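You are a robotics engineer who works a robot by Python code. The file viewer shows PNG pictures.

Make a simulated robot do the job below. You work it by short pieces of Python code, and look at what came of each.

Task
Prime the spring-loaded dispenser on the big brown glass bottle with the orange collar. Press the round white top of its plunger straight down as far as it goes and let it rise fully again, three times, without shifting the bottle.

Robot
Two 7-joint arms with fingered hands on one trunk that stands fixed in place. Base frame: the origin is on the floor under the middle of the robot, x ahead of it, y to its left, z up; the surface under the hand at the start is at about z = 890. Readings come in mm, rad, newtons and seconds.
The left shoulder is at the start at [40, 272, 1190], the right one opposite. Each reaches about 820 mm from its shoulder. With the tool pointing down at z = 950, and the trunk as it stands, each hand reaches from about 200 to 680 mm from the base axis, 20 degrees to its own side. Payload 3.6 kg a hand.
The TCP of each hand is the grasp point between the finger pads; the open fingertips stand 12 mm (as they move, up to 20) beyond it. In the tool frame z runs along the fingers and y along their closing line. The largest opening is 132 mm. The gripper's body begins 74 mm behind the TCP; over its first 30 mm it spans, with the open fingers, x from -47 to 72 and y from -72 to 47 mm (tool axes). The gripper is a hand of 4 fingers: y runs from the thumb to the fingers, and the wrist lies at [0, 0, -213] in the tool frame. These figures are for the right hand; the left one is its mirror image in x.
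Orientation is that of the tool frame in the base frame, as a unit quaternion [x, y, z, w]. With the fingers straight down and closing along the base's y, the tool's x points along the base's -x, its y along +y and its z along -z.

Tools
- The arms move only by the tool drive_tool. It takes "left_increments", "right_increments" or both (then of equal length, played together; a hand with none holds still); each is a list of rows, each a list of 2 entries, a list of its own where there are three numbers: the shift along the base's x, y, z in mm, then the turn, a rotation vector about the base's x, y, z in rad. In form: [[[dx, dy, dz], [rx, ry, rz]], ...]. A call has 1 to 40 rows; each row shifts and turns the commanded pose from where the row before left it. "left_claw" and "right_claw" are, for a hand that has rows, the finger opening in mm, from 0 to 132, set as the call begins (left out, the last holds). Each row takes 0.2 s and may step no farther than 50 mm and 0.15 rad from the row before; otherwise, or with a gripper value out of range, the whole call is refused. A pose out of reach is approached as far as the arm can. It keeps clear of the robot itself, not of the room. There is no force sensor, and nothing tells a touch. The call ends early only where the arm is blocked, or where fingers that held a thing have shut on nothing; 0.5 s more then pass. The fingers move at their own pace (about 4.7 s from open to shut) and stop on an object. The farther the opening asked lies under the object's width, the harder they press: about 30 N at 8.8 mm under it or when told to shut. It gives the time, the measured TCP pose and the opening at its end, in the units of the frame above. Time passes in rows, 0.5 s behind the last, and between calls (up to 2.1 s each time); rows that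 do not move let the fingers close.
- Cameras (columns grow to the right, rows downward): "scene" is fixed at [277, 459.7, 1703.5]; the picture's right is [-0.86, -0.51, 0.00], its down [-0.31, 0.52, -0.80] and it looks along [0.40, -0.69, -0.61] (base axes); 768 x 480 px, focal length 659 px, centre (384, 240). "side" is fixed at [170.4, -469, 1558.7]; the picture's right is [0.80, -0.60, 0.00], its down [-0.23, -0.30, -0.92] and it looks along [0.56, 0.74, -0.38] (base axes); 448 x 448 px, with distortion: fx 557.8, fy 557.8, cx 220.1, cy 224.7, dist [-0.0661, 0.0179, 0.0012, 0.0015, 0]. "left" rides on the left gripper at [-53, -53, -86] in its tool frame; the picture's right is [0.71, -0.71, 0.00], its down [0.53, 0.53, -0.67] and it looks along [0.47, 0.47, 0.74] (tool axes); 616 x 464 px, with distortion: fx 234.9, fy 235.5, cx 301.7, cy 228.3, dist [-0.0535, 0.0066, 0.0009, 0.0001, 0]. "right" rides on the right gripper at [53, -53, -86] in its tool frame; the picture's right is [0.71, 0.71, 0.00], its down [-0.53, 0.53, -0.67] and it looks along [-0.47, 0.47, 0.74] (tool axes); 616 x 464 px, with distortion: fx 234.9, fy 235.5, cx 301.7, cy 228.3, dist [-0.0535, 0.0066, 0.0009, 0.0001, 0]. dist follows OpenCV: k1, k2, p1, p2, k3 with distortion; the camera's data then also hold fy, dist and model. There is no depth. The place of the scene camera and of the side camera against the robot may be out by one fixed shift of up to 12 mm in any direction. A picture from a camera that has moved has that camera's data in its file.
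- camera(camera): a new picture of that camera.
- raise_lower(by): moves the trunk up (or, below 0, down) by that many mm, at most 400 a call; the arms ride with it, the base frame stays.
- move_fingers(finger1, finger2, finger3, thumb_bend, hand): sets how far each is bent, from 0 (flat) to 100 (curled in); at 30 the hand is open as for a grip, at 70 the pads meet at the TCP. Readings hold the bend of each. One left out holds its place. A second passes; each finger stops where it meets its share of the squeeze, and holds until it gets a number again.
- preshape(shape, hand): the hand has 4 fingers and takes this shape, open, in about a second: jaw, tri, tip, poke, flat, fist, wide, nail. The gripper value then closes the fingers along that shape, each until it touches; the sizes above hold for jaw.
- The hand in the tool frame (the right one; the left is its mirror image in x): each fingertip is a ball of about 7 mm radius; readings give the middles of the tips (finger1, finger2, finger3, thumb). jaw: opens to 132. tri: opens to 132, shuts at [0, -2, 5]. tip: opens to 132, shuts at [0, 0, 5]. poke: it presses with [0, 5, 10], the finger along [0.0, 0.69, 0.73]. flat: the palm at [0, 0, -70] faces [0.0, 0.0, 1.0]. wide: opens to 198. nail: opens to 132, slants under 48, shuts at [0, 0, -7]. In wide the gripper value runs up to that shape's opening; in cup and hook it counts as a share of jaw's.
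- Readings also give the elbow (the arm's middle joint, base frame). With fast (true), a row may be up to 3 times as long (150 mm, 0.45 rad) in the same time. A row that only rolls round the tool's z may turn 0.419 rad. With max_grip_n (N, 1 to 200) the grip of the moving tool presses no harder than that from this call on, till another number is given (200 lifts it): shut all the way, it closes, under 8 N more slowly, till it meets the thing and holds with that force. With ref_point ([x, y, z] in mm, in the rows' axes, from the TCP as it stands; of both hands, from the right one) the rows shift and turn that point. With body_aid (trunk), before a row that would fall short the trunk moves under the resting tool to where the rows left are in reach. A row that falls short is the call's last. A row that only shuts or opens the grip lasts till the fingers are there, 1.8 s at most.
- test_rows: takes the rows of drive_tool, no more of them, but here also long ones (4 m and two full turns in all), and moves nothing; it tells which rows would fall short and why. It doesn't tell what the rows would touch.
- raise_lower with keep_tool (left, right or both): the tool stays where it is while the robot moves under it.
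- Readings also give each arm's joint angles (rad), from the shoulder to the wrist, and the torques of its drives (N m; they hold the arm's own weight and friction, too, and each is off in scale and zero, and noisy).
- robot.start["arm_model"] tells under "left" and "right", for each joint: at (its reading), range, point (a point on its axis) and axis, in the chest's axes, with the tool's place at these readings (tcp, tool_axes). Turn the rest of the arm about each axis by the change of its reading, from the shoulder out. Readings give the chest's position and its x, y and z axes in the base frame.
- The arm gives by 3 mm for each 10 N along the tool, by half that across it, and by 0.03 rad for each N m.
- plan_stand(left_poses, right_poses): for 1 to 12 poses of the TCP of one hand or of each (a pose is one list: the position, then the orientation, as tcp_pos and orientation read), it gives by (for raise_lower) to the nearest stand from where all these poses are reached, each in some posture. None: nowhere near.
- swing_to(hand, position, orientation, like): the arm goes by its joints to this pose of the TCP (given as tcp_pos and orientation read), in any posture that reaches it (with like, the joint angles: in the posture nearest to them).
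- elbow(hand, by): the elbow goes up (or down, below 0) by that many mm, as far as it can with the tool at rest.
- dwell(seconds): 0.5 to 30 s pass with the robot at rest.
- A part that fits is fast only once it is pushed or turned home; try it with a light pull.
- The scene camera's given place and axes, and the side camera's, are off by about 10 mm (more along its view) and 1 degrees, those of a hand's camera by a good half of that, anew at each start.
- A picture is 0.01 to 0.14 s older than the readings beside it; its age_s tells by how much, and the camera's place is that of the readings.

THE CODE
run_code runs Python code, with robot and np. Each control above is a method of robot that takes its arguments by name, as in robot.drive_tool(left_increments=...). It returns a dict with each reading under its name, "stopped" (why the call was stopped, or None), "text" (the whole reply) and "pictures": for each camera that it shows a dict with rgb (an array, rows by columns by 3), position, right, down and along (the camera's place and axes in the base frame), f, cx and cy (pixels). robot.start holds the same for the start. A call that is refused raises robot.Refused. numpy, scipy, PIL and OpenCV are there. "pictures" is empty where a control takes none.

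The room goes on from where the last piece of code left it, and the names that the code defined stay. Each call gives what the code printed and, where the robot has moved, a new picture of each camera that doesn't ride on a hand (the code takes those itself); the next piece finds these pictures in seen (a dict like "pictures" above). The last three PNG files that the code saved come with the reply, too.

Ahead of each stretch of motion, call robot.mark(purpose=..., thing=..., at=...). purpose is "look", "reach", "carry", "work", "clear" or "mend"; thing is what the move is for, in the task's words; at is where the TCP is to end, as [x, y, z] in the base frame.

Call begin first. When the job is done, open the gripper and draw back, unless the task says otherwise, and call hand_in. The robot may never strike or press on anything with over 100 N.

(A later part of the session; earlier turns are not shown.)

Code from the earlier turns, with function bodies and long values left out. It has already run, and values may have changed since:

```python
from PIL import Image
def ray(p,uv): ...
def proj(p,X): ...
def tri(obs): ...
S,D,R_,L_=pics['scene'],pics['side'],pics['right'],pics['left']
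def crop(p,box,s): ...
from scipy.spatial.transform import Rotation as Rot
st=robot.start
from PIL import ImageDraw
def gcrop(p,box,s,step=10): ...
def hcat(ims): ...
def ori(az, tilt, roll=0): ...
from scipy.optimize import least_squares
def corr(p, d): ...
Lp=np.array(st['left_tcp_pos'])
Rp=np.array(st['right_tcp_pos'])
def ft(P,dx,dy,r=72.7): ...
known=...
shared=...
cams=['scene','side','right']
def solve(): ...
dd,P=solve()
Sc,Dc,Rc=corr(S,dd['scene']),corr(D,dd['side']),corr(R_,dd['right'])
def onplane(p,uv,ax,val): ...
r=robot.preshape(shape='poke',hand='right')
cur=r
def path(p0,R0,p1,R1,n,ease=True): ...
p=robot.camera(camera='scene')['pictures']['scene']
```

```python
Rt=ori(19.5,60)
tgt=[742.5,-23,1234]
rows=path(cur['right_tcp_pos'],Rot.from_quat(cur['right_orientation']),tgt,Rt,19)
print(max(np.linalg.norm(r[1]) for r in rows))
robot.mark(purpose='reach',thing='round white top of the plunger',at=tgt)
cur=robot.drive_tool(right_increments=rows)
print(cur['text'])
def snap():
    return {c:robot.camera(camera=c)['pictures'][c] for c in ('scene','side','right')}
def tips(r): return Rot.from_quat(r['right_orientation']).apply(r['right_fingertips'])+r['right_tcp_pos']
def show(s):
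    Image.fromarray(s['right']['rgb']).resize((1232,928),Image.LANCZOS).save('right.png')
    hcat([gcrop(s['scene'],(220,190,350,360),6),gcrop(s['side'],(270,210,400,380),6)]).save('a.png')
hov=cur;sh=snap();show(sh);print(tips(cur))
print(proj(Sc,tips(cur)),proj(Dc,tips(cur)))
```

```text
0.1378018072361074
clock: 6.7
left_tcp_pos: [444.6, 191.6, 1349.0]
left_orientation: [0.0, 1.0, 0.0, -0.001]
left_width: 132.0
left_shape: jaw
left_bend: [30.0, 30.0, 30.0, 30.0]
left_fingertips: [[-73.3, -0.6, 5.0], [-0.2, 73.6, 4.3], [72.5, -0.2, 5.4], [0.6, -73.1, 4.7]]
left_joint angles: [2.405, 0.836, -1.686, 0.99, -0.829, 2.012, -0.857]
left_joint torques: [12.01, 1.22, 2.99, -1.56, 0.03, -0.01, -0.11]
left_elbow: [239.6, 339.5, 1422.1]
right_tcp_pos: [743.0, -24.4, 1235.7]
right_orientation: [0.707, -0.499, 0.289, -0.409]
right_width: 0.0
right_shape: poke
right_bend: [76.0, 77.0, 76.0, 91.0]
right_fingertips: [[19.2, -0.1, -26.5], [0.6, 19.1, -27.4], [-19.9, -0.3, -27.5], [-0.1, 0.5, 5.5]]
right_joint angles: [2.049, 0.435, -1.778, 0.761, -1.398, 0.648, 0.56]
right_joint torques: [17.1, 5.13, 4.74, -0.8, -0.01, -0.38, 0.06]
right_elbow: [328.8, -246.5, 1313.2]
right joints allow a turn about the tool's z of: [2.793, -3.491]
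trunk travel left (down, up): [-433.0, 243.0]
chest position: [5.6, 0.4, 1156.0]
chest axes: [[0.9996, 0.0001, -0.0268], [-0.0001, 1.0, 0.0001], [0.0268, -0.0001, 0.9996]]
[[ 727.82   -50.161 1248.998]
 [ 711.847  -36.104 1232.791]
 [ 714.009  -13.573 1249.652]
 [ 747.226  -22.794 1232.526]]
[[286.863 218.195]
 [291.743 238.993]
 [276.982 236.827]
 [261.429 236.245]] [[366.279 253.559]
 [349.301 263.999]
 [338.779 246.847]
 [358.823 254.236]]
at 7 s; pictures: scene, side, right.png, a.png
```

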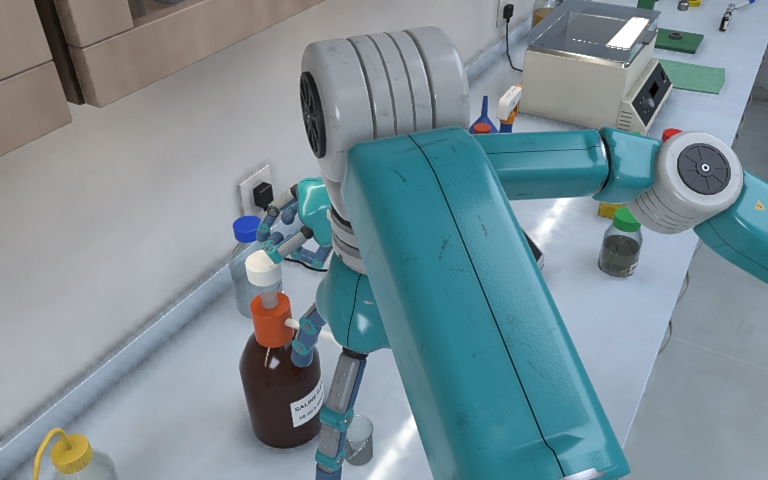

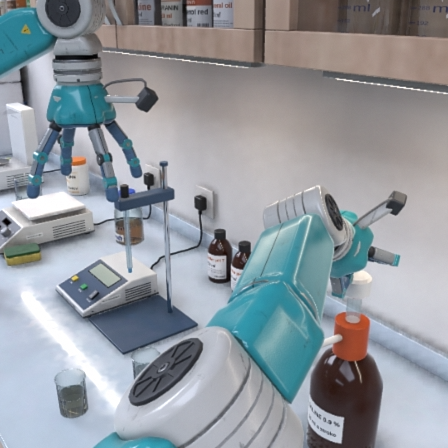

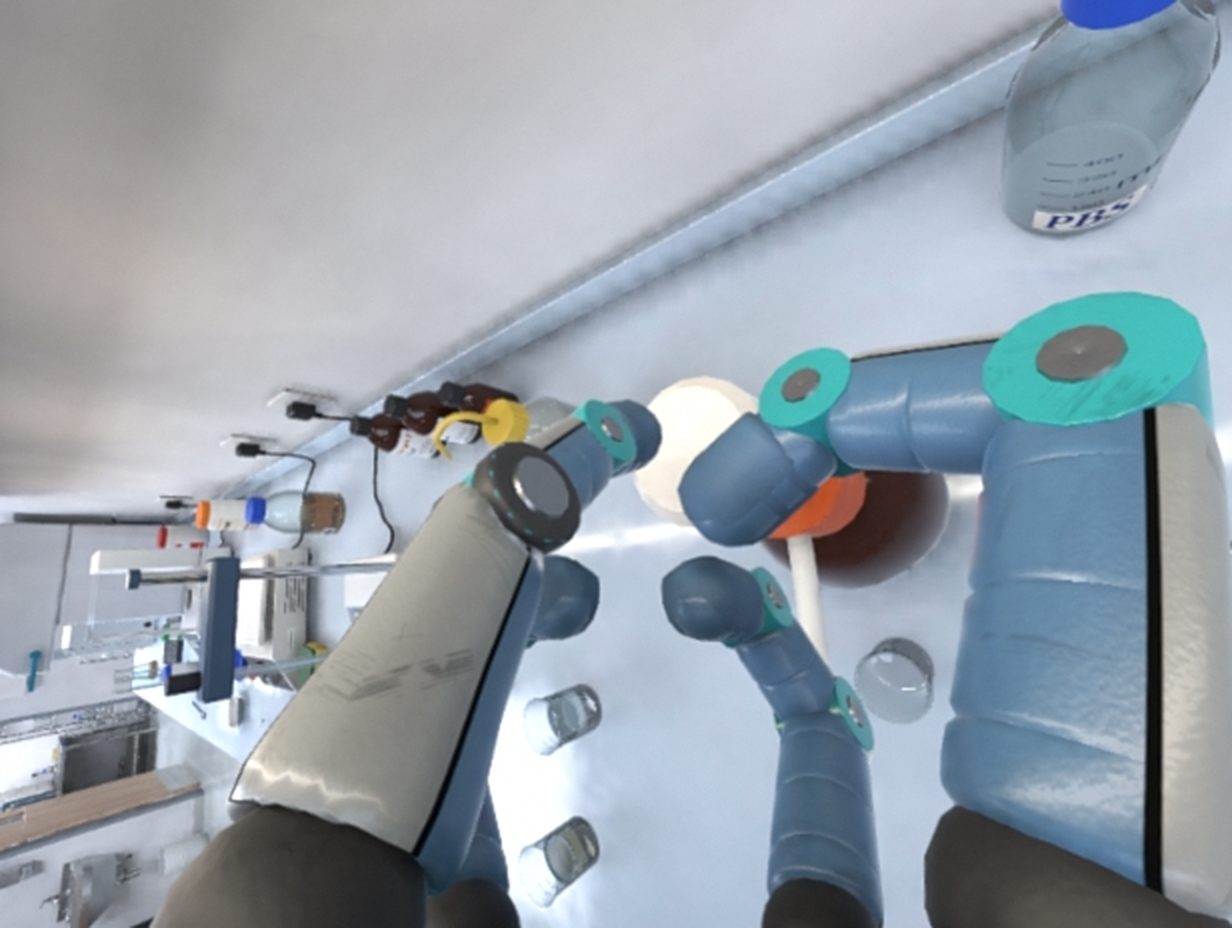

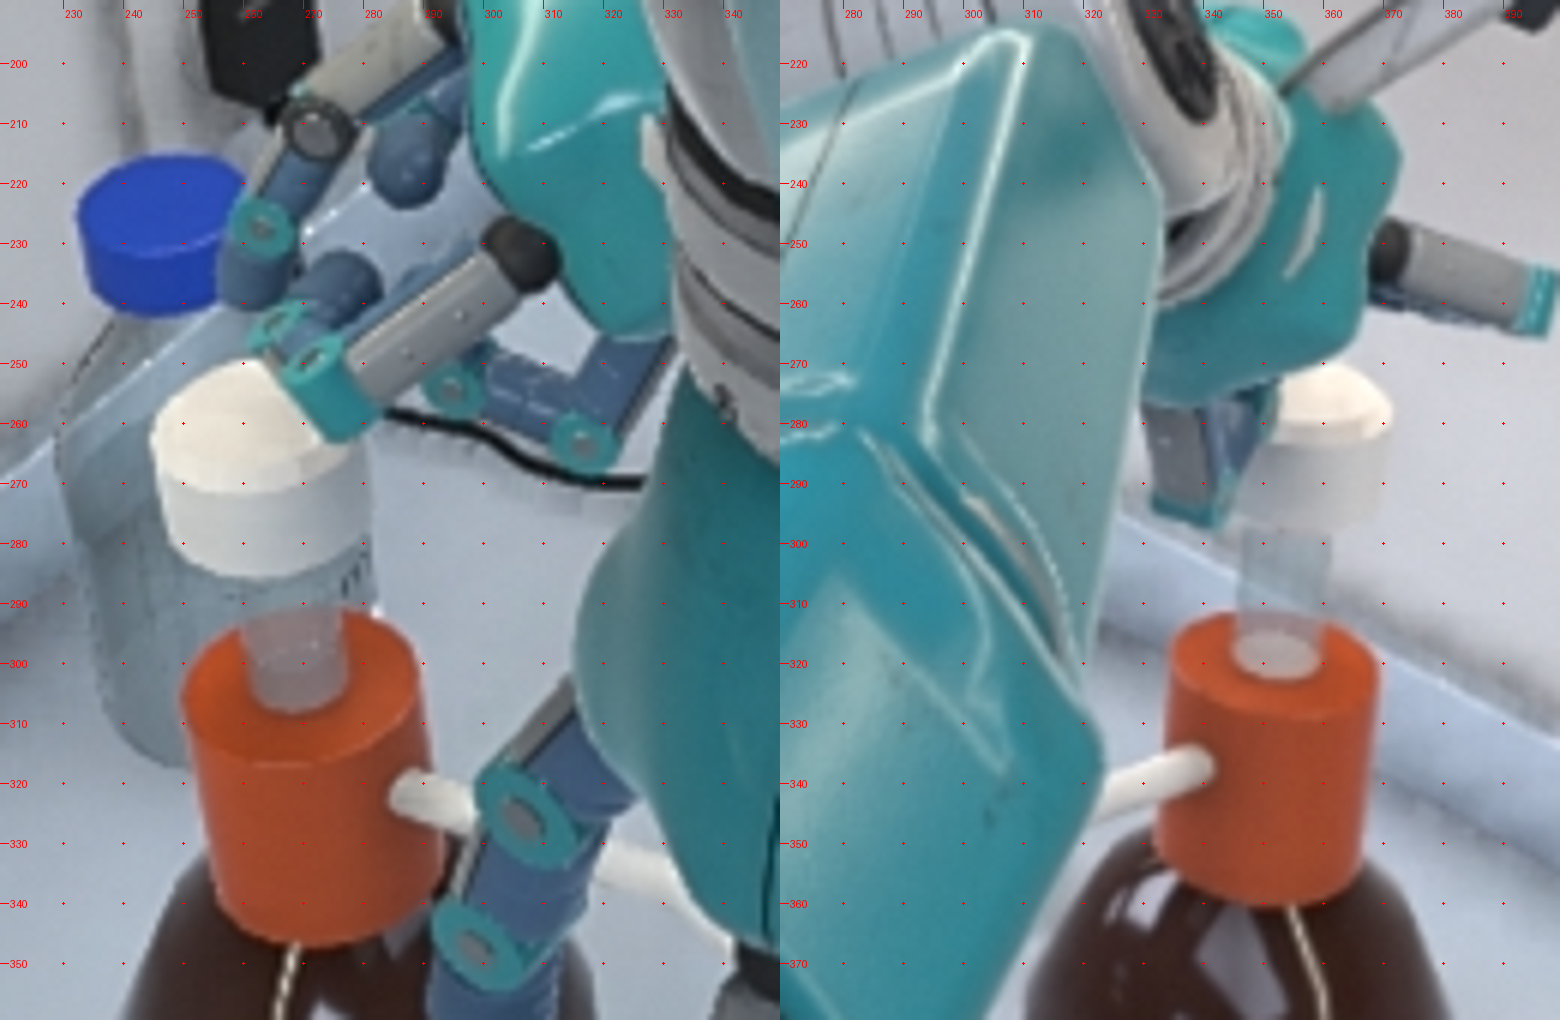

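```python
R2=sh['right'];T=tips(hov)
known+= [('scene',S,T[3],(262,235.3),.7),('scene',S,T[0],(287.2,217.8),.7),('scene',S,T[2],(277,237.5),.7),
 ('right',R2,T[3],(314,215),2),('right',R2,T[1],(351,298.5),2),('right',R2,T[2],(279,298),2)]
shared['beak'].append(('right',R2,(446.5,342.5)))
shared['ycap'].append(('right',R2,(248,211.5)))
shared['top'].append(('right',R2,(350,222)))
dd,P=solve()
Sc,Dc=corr(S,dd['scene']),corr(D,dd['side'])
def circ(c,r,z):
    a=np.linspace(0,2*np.pi,48);return np.c_[c[0]+r*np.cos(a),c[1]+r*np.sin(a),np.full(48,z)]
def over(p,cam,box,s,cs):
    im=crop(p,box,s);dr=ImageDraw.Draw(im);pc=corr(p,dd[cam])
    for c in cs:
        for u,v in proj(pc,c):
            x=(u-box[0]+.5)*s;y=(v-box[1]+.5)*s;dr.ellipse((x-1,y-1,x+1,y+1),fill=(0,160,0))
    return im
C=P['top']
cs=[circ(C,20,C[2]),circ(C,23,C[2]-3),circ(C,23,C[2]-27),circ(C,26.5,P['col'][2])]
hcat([over(R2,'right',(290,170,440,300),6,cs),over(S,'scene',(235,240,300,330),8,cs),over(sh['side'],'side',(325,255,385,345),8,cs)]).save('a.png')
```

```text
cost 26.49310672889571 60
scene [-3.722 -8.67  15.14   0.009 -0.012  0.009]
side [  1.074   0.456 -10.53    0.01   -0.006   0.004]
right [-6.64  -0.653 12.632 -0.    -0.002  0.006]
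top [ 749.7  -21.9 1195.9] [0.6 0.5 0.9]
col [ 749.6  -21.6 1122.9] [0.7 0.6 1.2]
beak [622.2 -21.7 951.6] [0.8 0.8 1.6]
root [ 722.3  -20.5 1103.8] [1.  0.8 1.3]
ycap [ 853.7  234.  1051.3] [1.3 1.1 1.5]
spout [ 622.6  -22.8 1060.4] [3.8 4.1 5.1]
at 7 s; pictures: a.png
```

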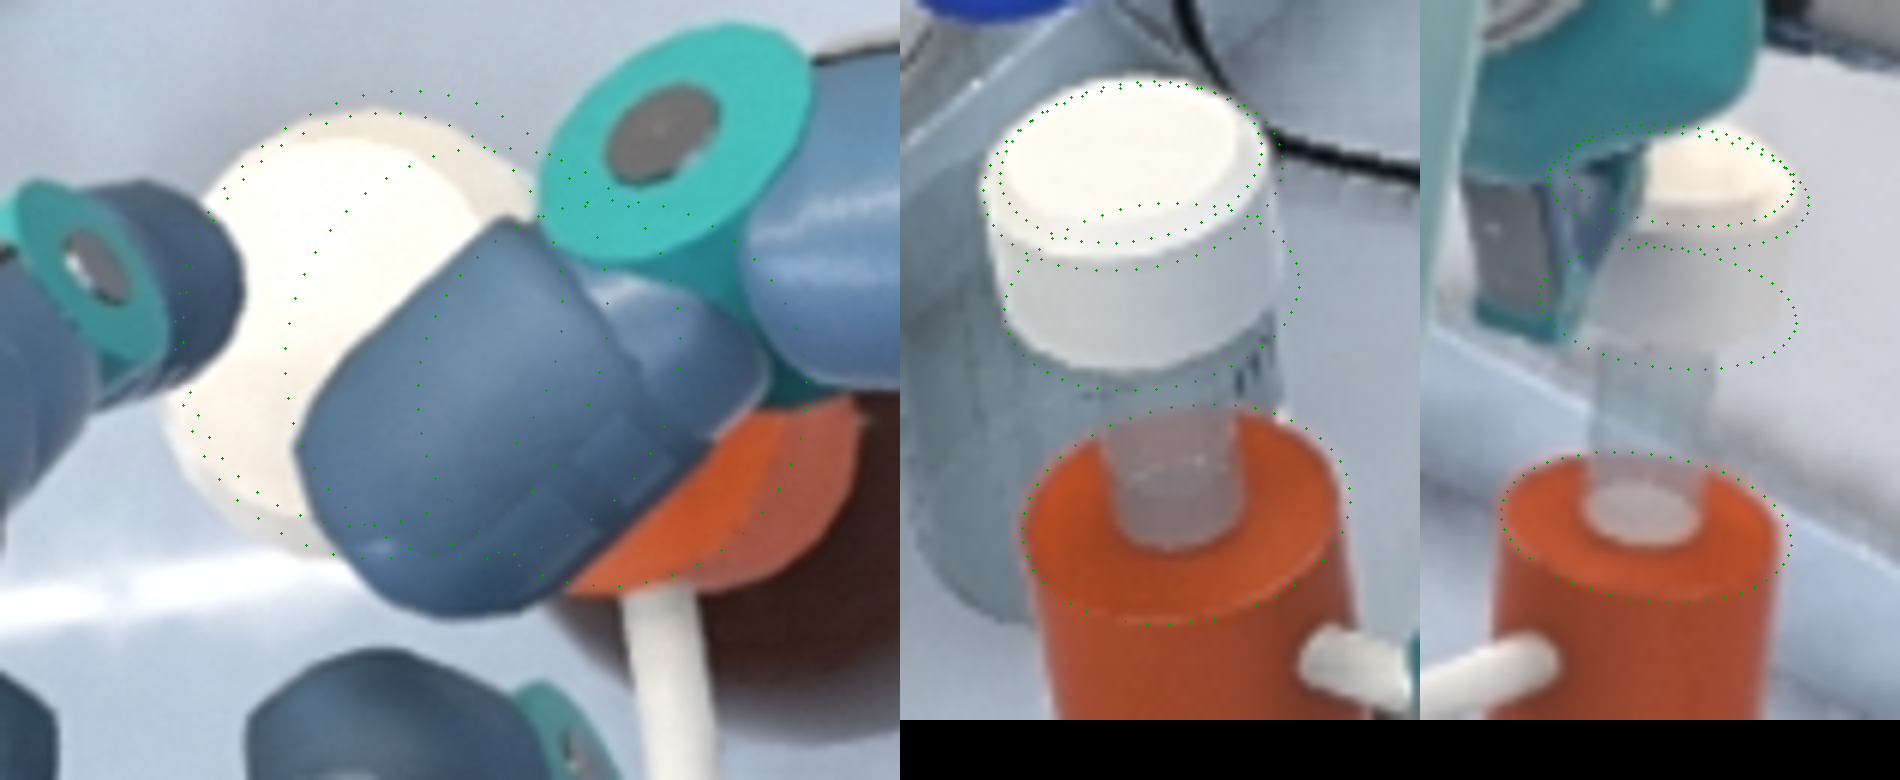

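```python
Z=[0,0,0]
am=st['arm_model']['right']
def jac(r):
    q=np.array(r['right_joint angles'])-am['at'];pts=np.array(am['point']+[am['tcp']],float);ax=np.array(am['axis'],float)
    for i in range(7):
        Rr=Rot.from_rotvec(ax[i]*q[i]);pts[i+1:]=Rr.apply(pts[i+1:]-pts[i])+pts[i]
        if i<6: ax[i+1:]=Rr.apply(ax[i+1:])
    return np.cross(ax,pts[7]-pts[:7])@np.array(r['chest axes'])/1000
def rep(r):
    dt=np.array(r['right_joint torques'])-hov['right_joint torques'];J=jac(r)
    print('t',r['clock'],r['stopped'],'tcp',r['right_tcp_pos'],'cmd',cmd,'q',r['right_orientation'],'bend',r['right_bend'],'thumb',r['right_fingertips'][3],tips(r)[3].round(1))
    print('  torques',r['right_joint torques'],'Fz',round(float(-dt@J[:,2]/(J[:,2]@J[:,2])),1),'chest',r['chest position'])
cmd=np.array(tgt,float)
def go(ds):
    global cur,cmd
    cur=robot.drive_tool(right_increments=[[list(map(float,d)),Z] for d in ds]);cmd=cmd+np.sum(ds,axis=0);rep(cur)
robot.mark(purpose='work',thing='round white top of the plunger',at=[744,-21,1158])
go([[.7,1,-10],[.6,1,-10],[0,0,-7]]+[[0,0,-6]]*5)
s1=snap();show(s1)
```

```text
t 8.7 None tcp [741.4, -22.7, 1180.4] cmd [ 743.8  -21.  1177. ] q [0.707, -0.499, 0.289, -0.41] bend [76.0, 77.0, 76.0, 89.0] thumb [0.2, -1.6, 6.6] [ 747.6  -20.7 1178.5]
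  torques [13.9, 4.14, 3.31, 0.68, 0.12, 0.25, 0.11] Fz 4.6 chest [6.4, 0.0, 1155.0]
at 9 s; pictures: scene, side, right.png, a.png
```

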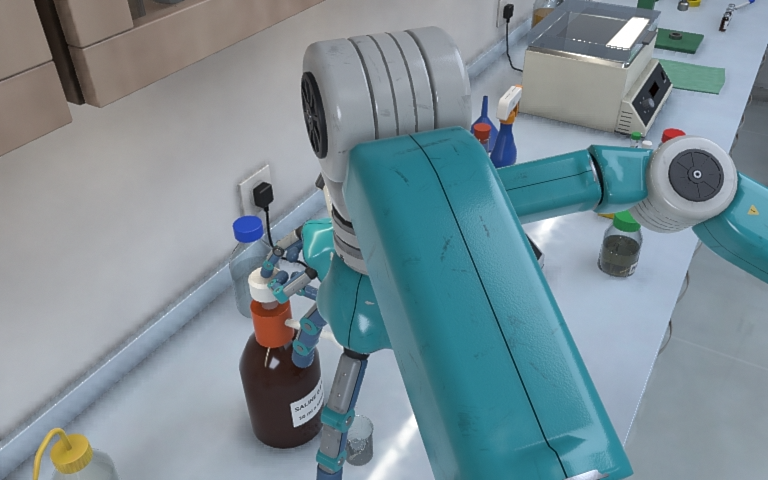

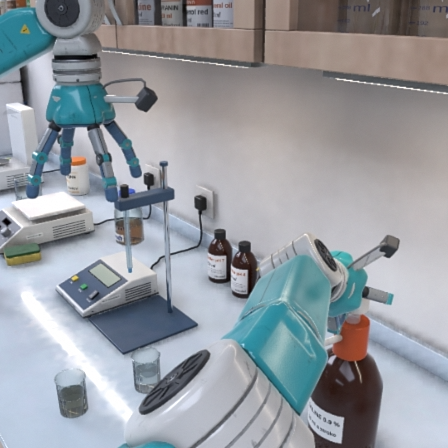

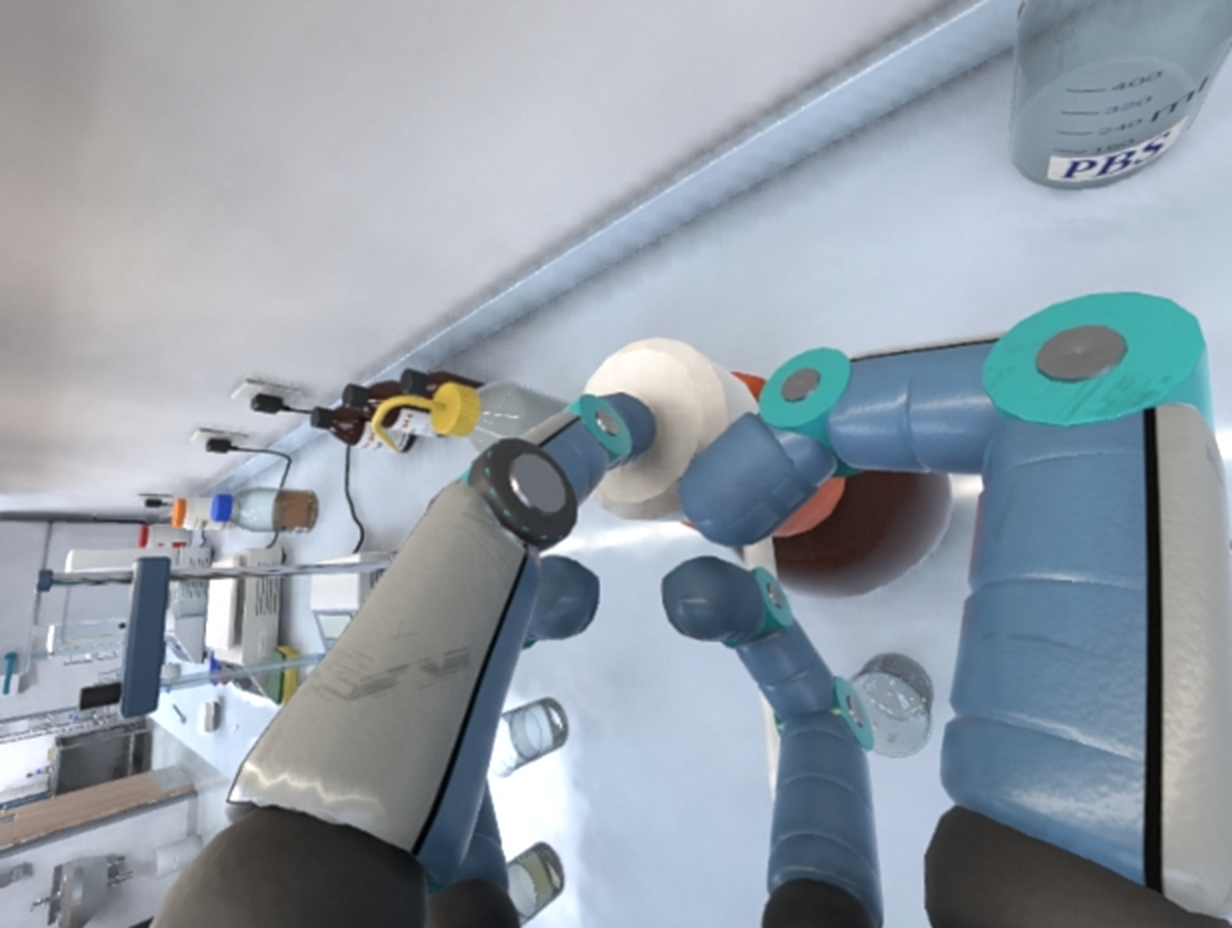

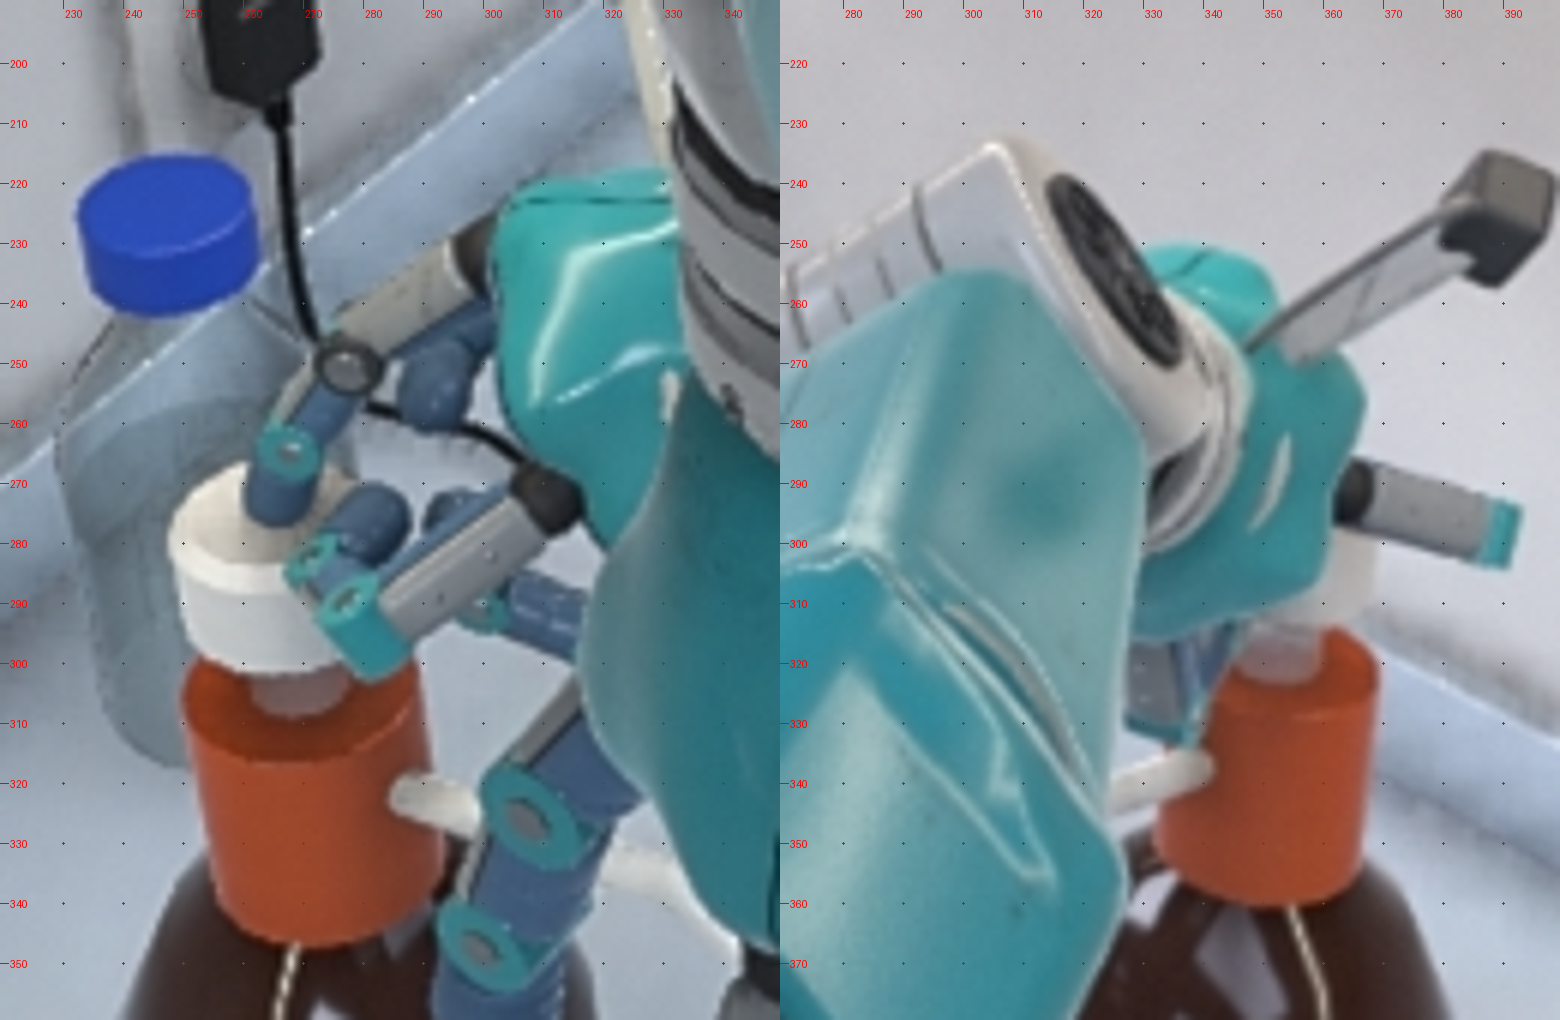

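```python
go([[0,0,-5],[0,0,-5],[0,0,-4],[0,0,-4]])
s2=snap();show(s2)
```

```text
t 11.5 None tcp [741.5, -23.6, 1170.0] cmd [ 743.8  -21.  1159. ] q [0.704, -0.496, 0.294, -0.414] bend [76.0, 77.0, 76.0, 88.0] thumb [0.2, -1.6, 6.6] [ 747.7  -21.6 1168.2]
  torques [8.98, 2.21, 1.46, 2.88, 0.73, 1.18, 0.1] Fz 11.7 chest [4.0, -0.9, 1156.8]
at 11 s; pictures: scene, side, right.png, a.png
```

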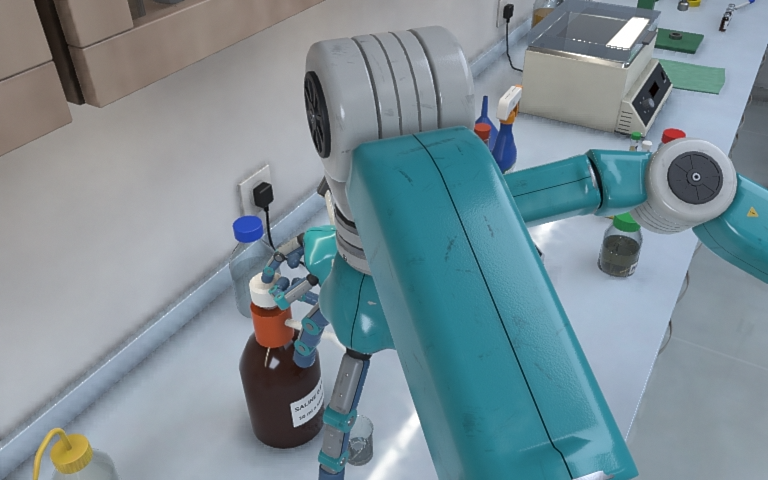

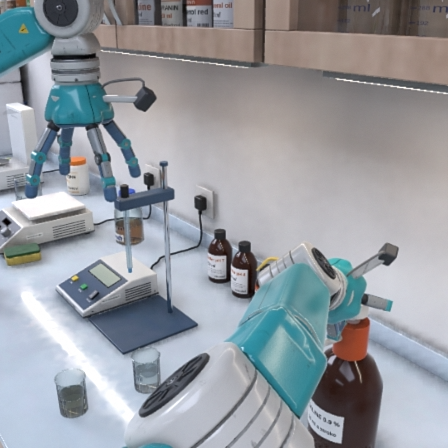

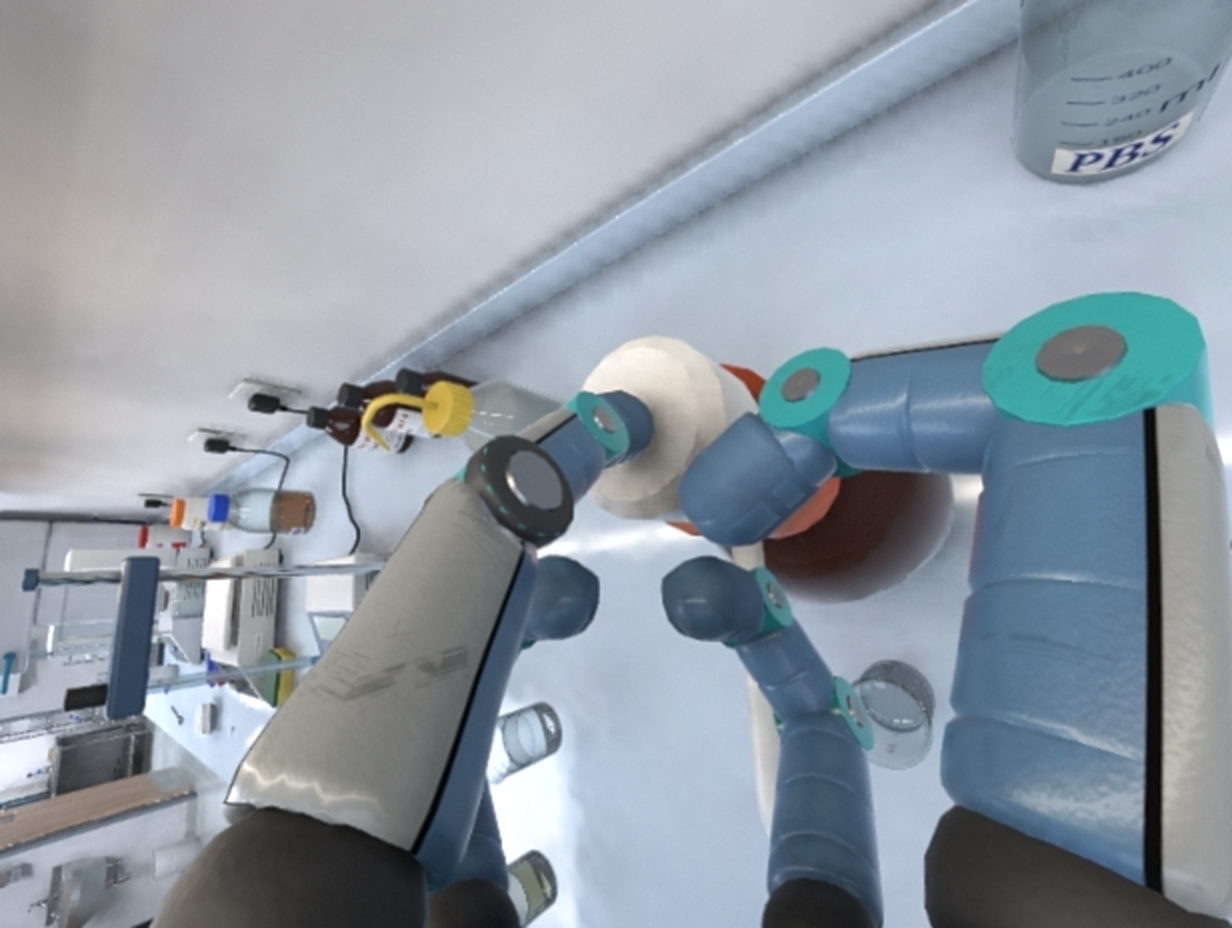

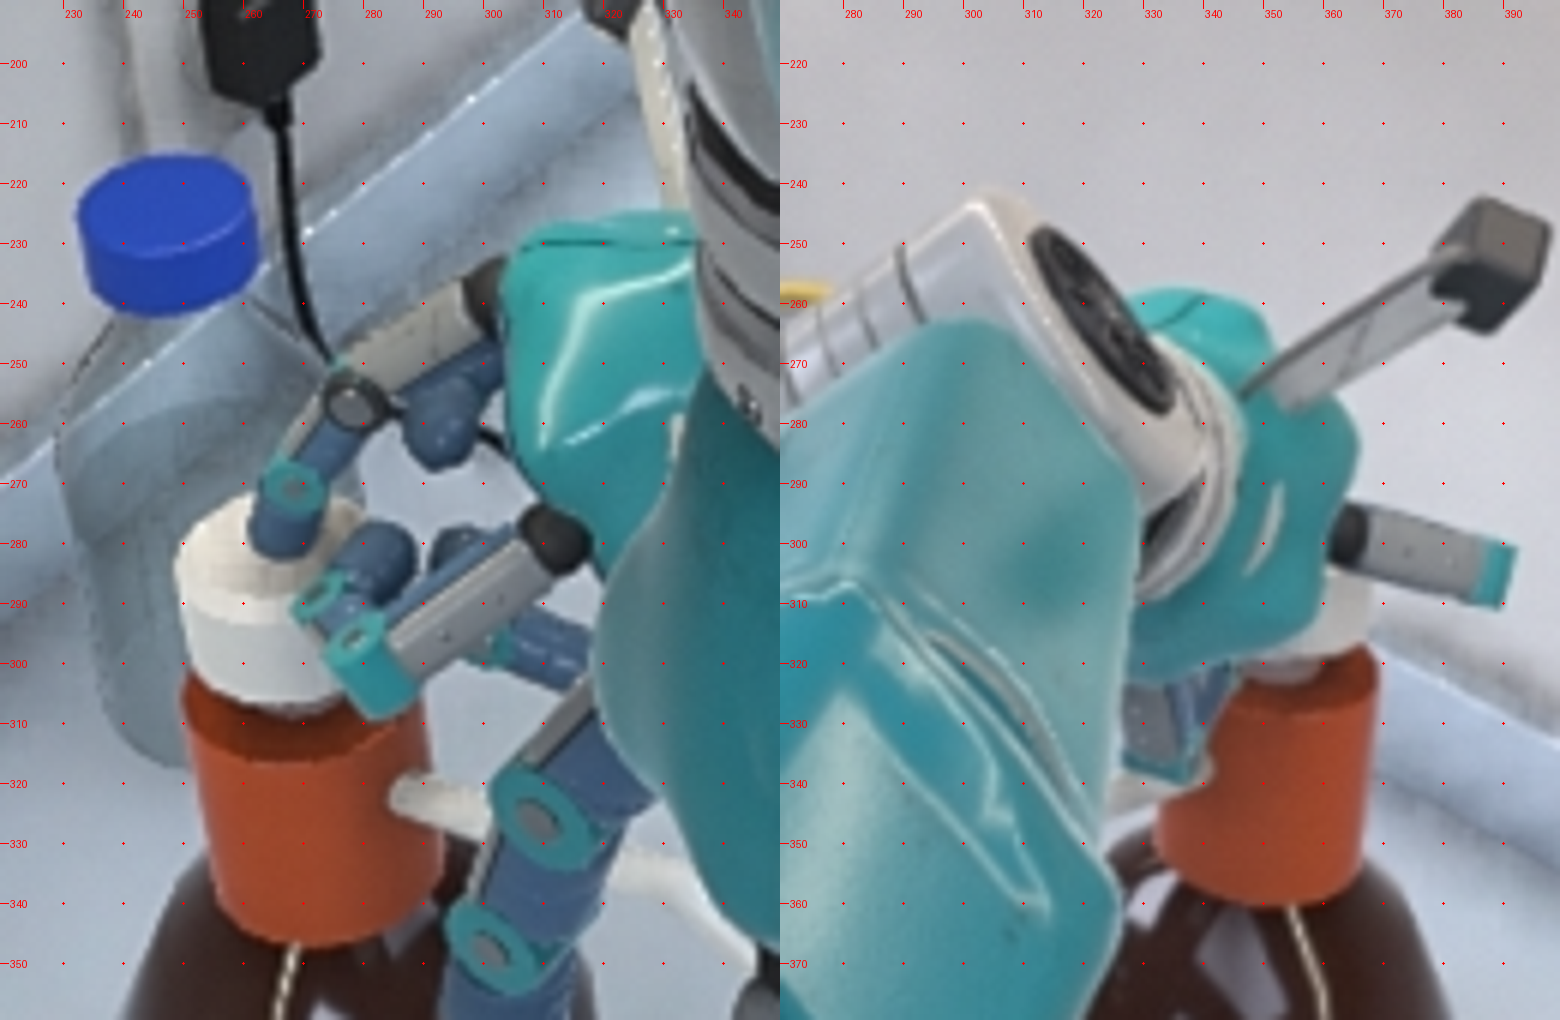

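```python
go([[0,0,-3],[0,0,-3]])
s3=snap();show(s3)
def edge(p):
    g=p['rgb'][270:320,256:260,2].astype(float).mean(1)
    return g
def capedge(p):
    # lower edge of the white cap against the collar (blue channel)
    g=edge(p);i=np.where((g[:-1]>110)&(g[1:]<=110))[0][-1];return round(270+i+(g[i]-110)/(g[i]-g[i+1]),2)
print([capedge(s['scene']) for s in (s1,s2,s3)])
```

```text
t 12.4 None tcp [740.1, -22.5, 1168.9] cmd [ 743.8  -21.  1153. ] q [0.703, -0.495, 0.294, -0.418] bend [76.0, 77.0, 76.0, 87.0] thumb [0.0, -3.3, 7.0] [ 747.4  -19.9 1168.5]
  torques [4.05, 0.01, 0.11, 4.52, 1.0, 2.01, 0.14] Fz 18.5 chest [3.2, -0.4, 1155.1]
[np.float64(300.94), np.float64(305.49), np.float64(305.61)]
at 12 s; pictures: scene, side, right.png, a.png
```

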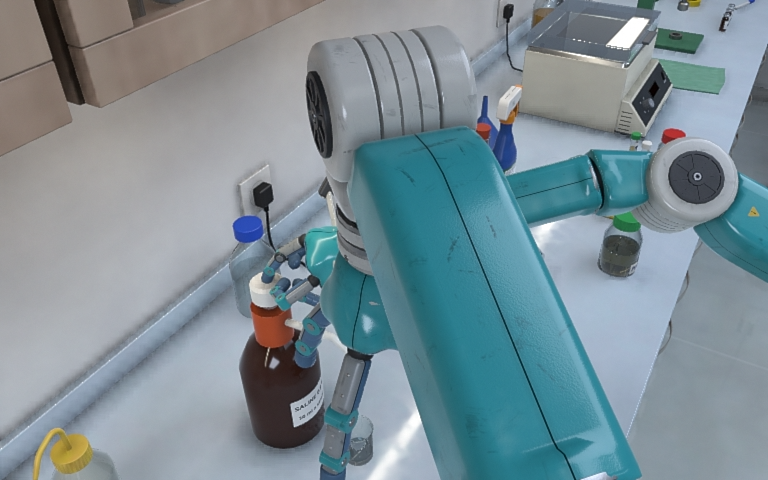

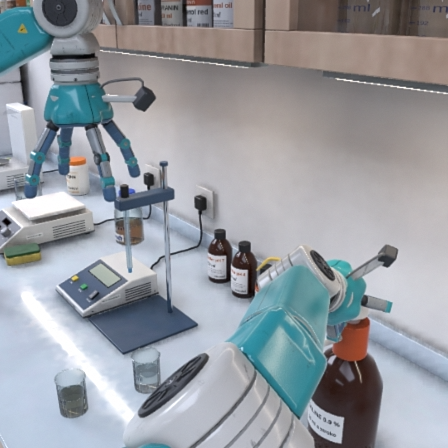

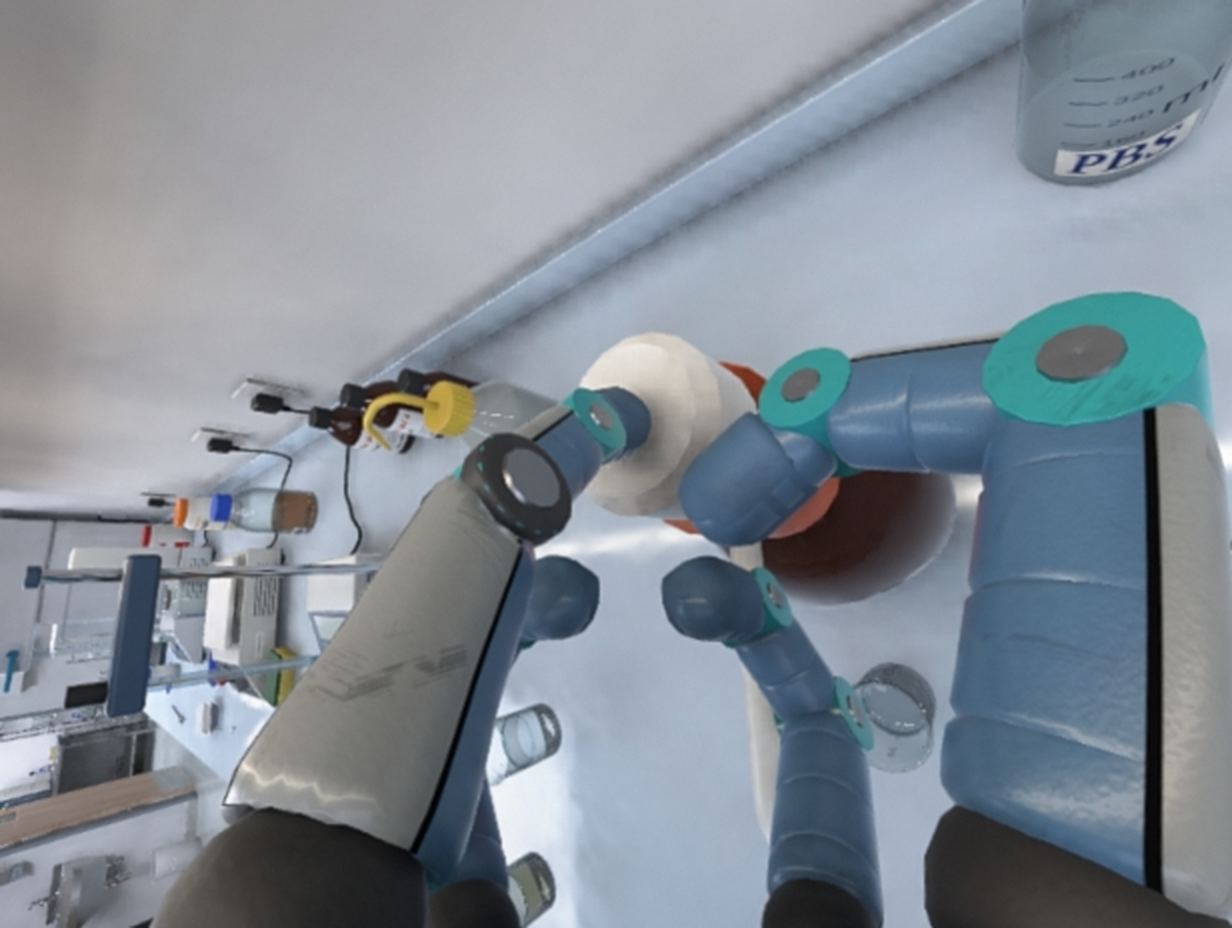

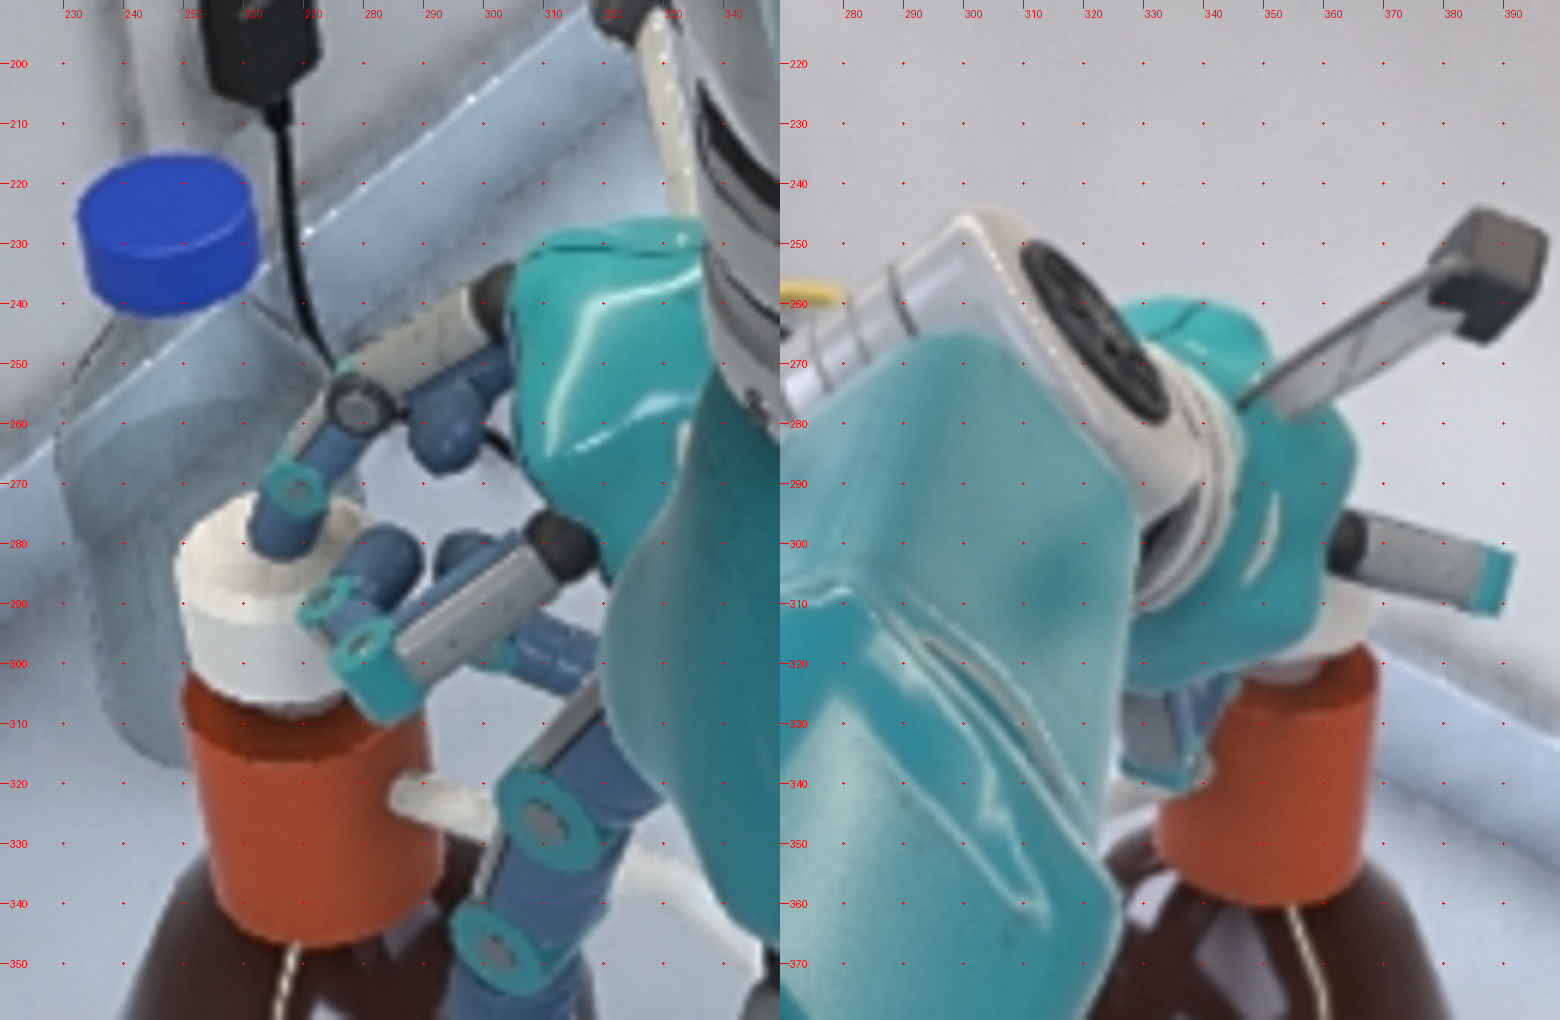

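```python
robot.mark(purpose='work',thing='round white top of the plunger',at=[744,-21,1215])
go([[0,0,d] for d in (8,10,10,10,10,9,5)])
u1=snap();show(u1)
print(tips(cur))
def cmp(ps): 
    hcat([gcrop(p,(235,220,305,360),6) for p in ps]).save('b.png')
cmp([S,u1['scene']])
```

```text
t 14.3 None tcp [743.4, -19.7, 1216.1] cmd [ 743.8  -21.  1215. ] q [0.708, -0.499, 0.289, -0.408] bend [76.0, 77.0, 76.0, 92.0] thumb [0.3, 4.2, 3.6] [ 744.5  -19.7 1210.7]
  torques [17.75, 5.93, 4.7, -1.03, -0.06, -0.43, 0.12] Fz -1.0 chest [6.7, -0.5, 1155.5]
[[ 728.252  -45.437 1229.48 ]
 [ 712.248  -31.424 1213.266]
 [ 714.427   -8.854 1230.073]
 [ 744.462  -19.652 1210.663]]
at 14 s; pictures: scene, side, right.png, a.png, b.png
```

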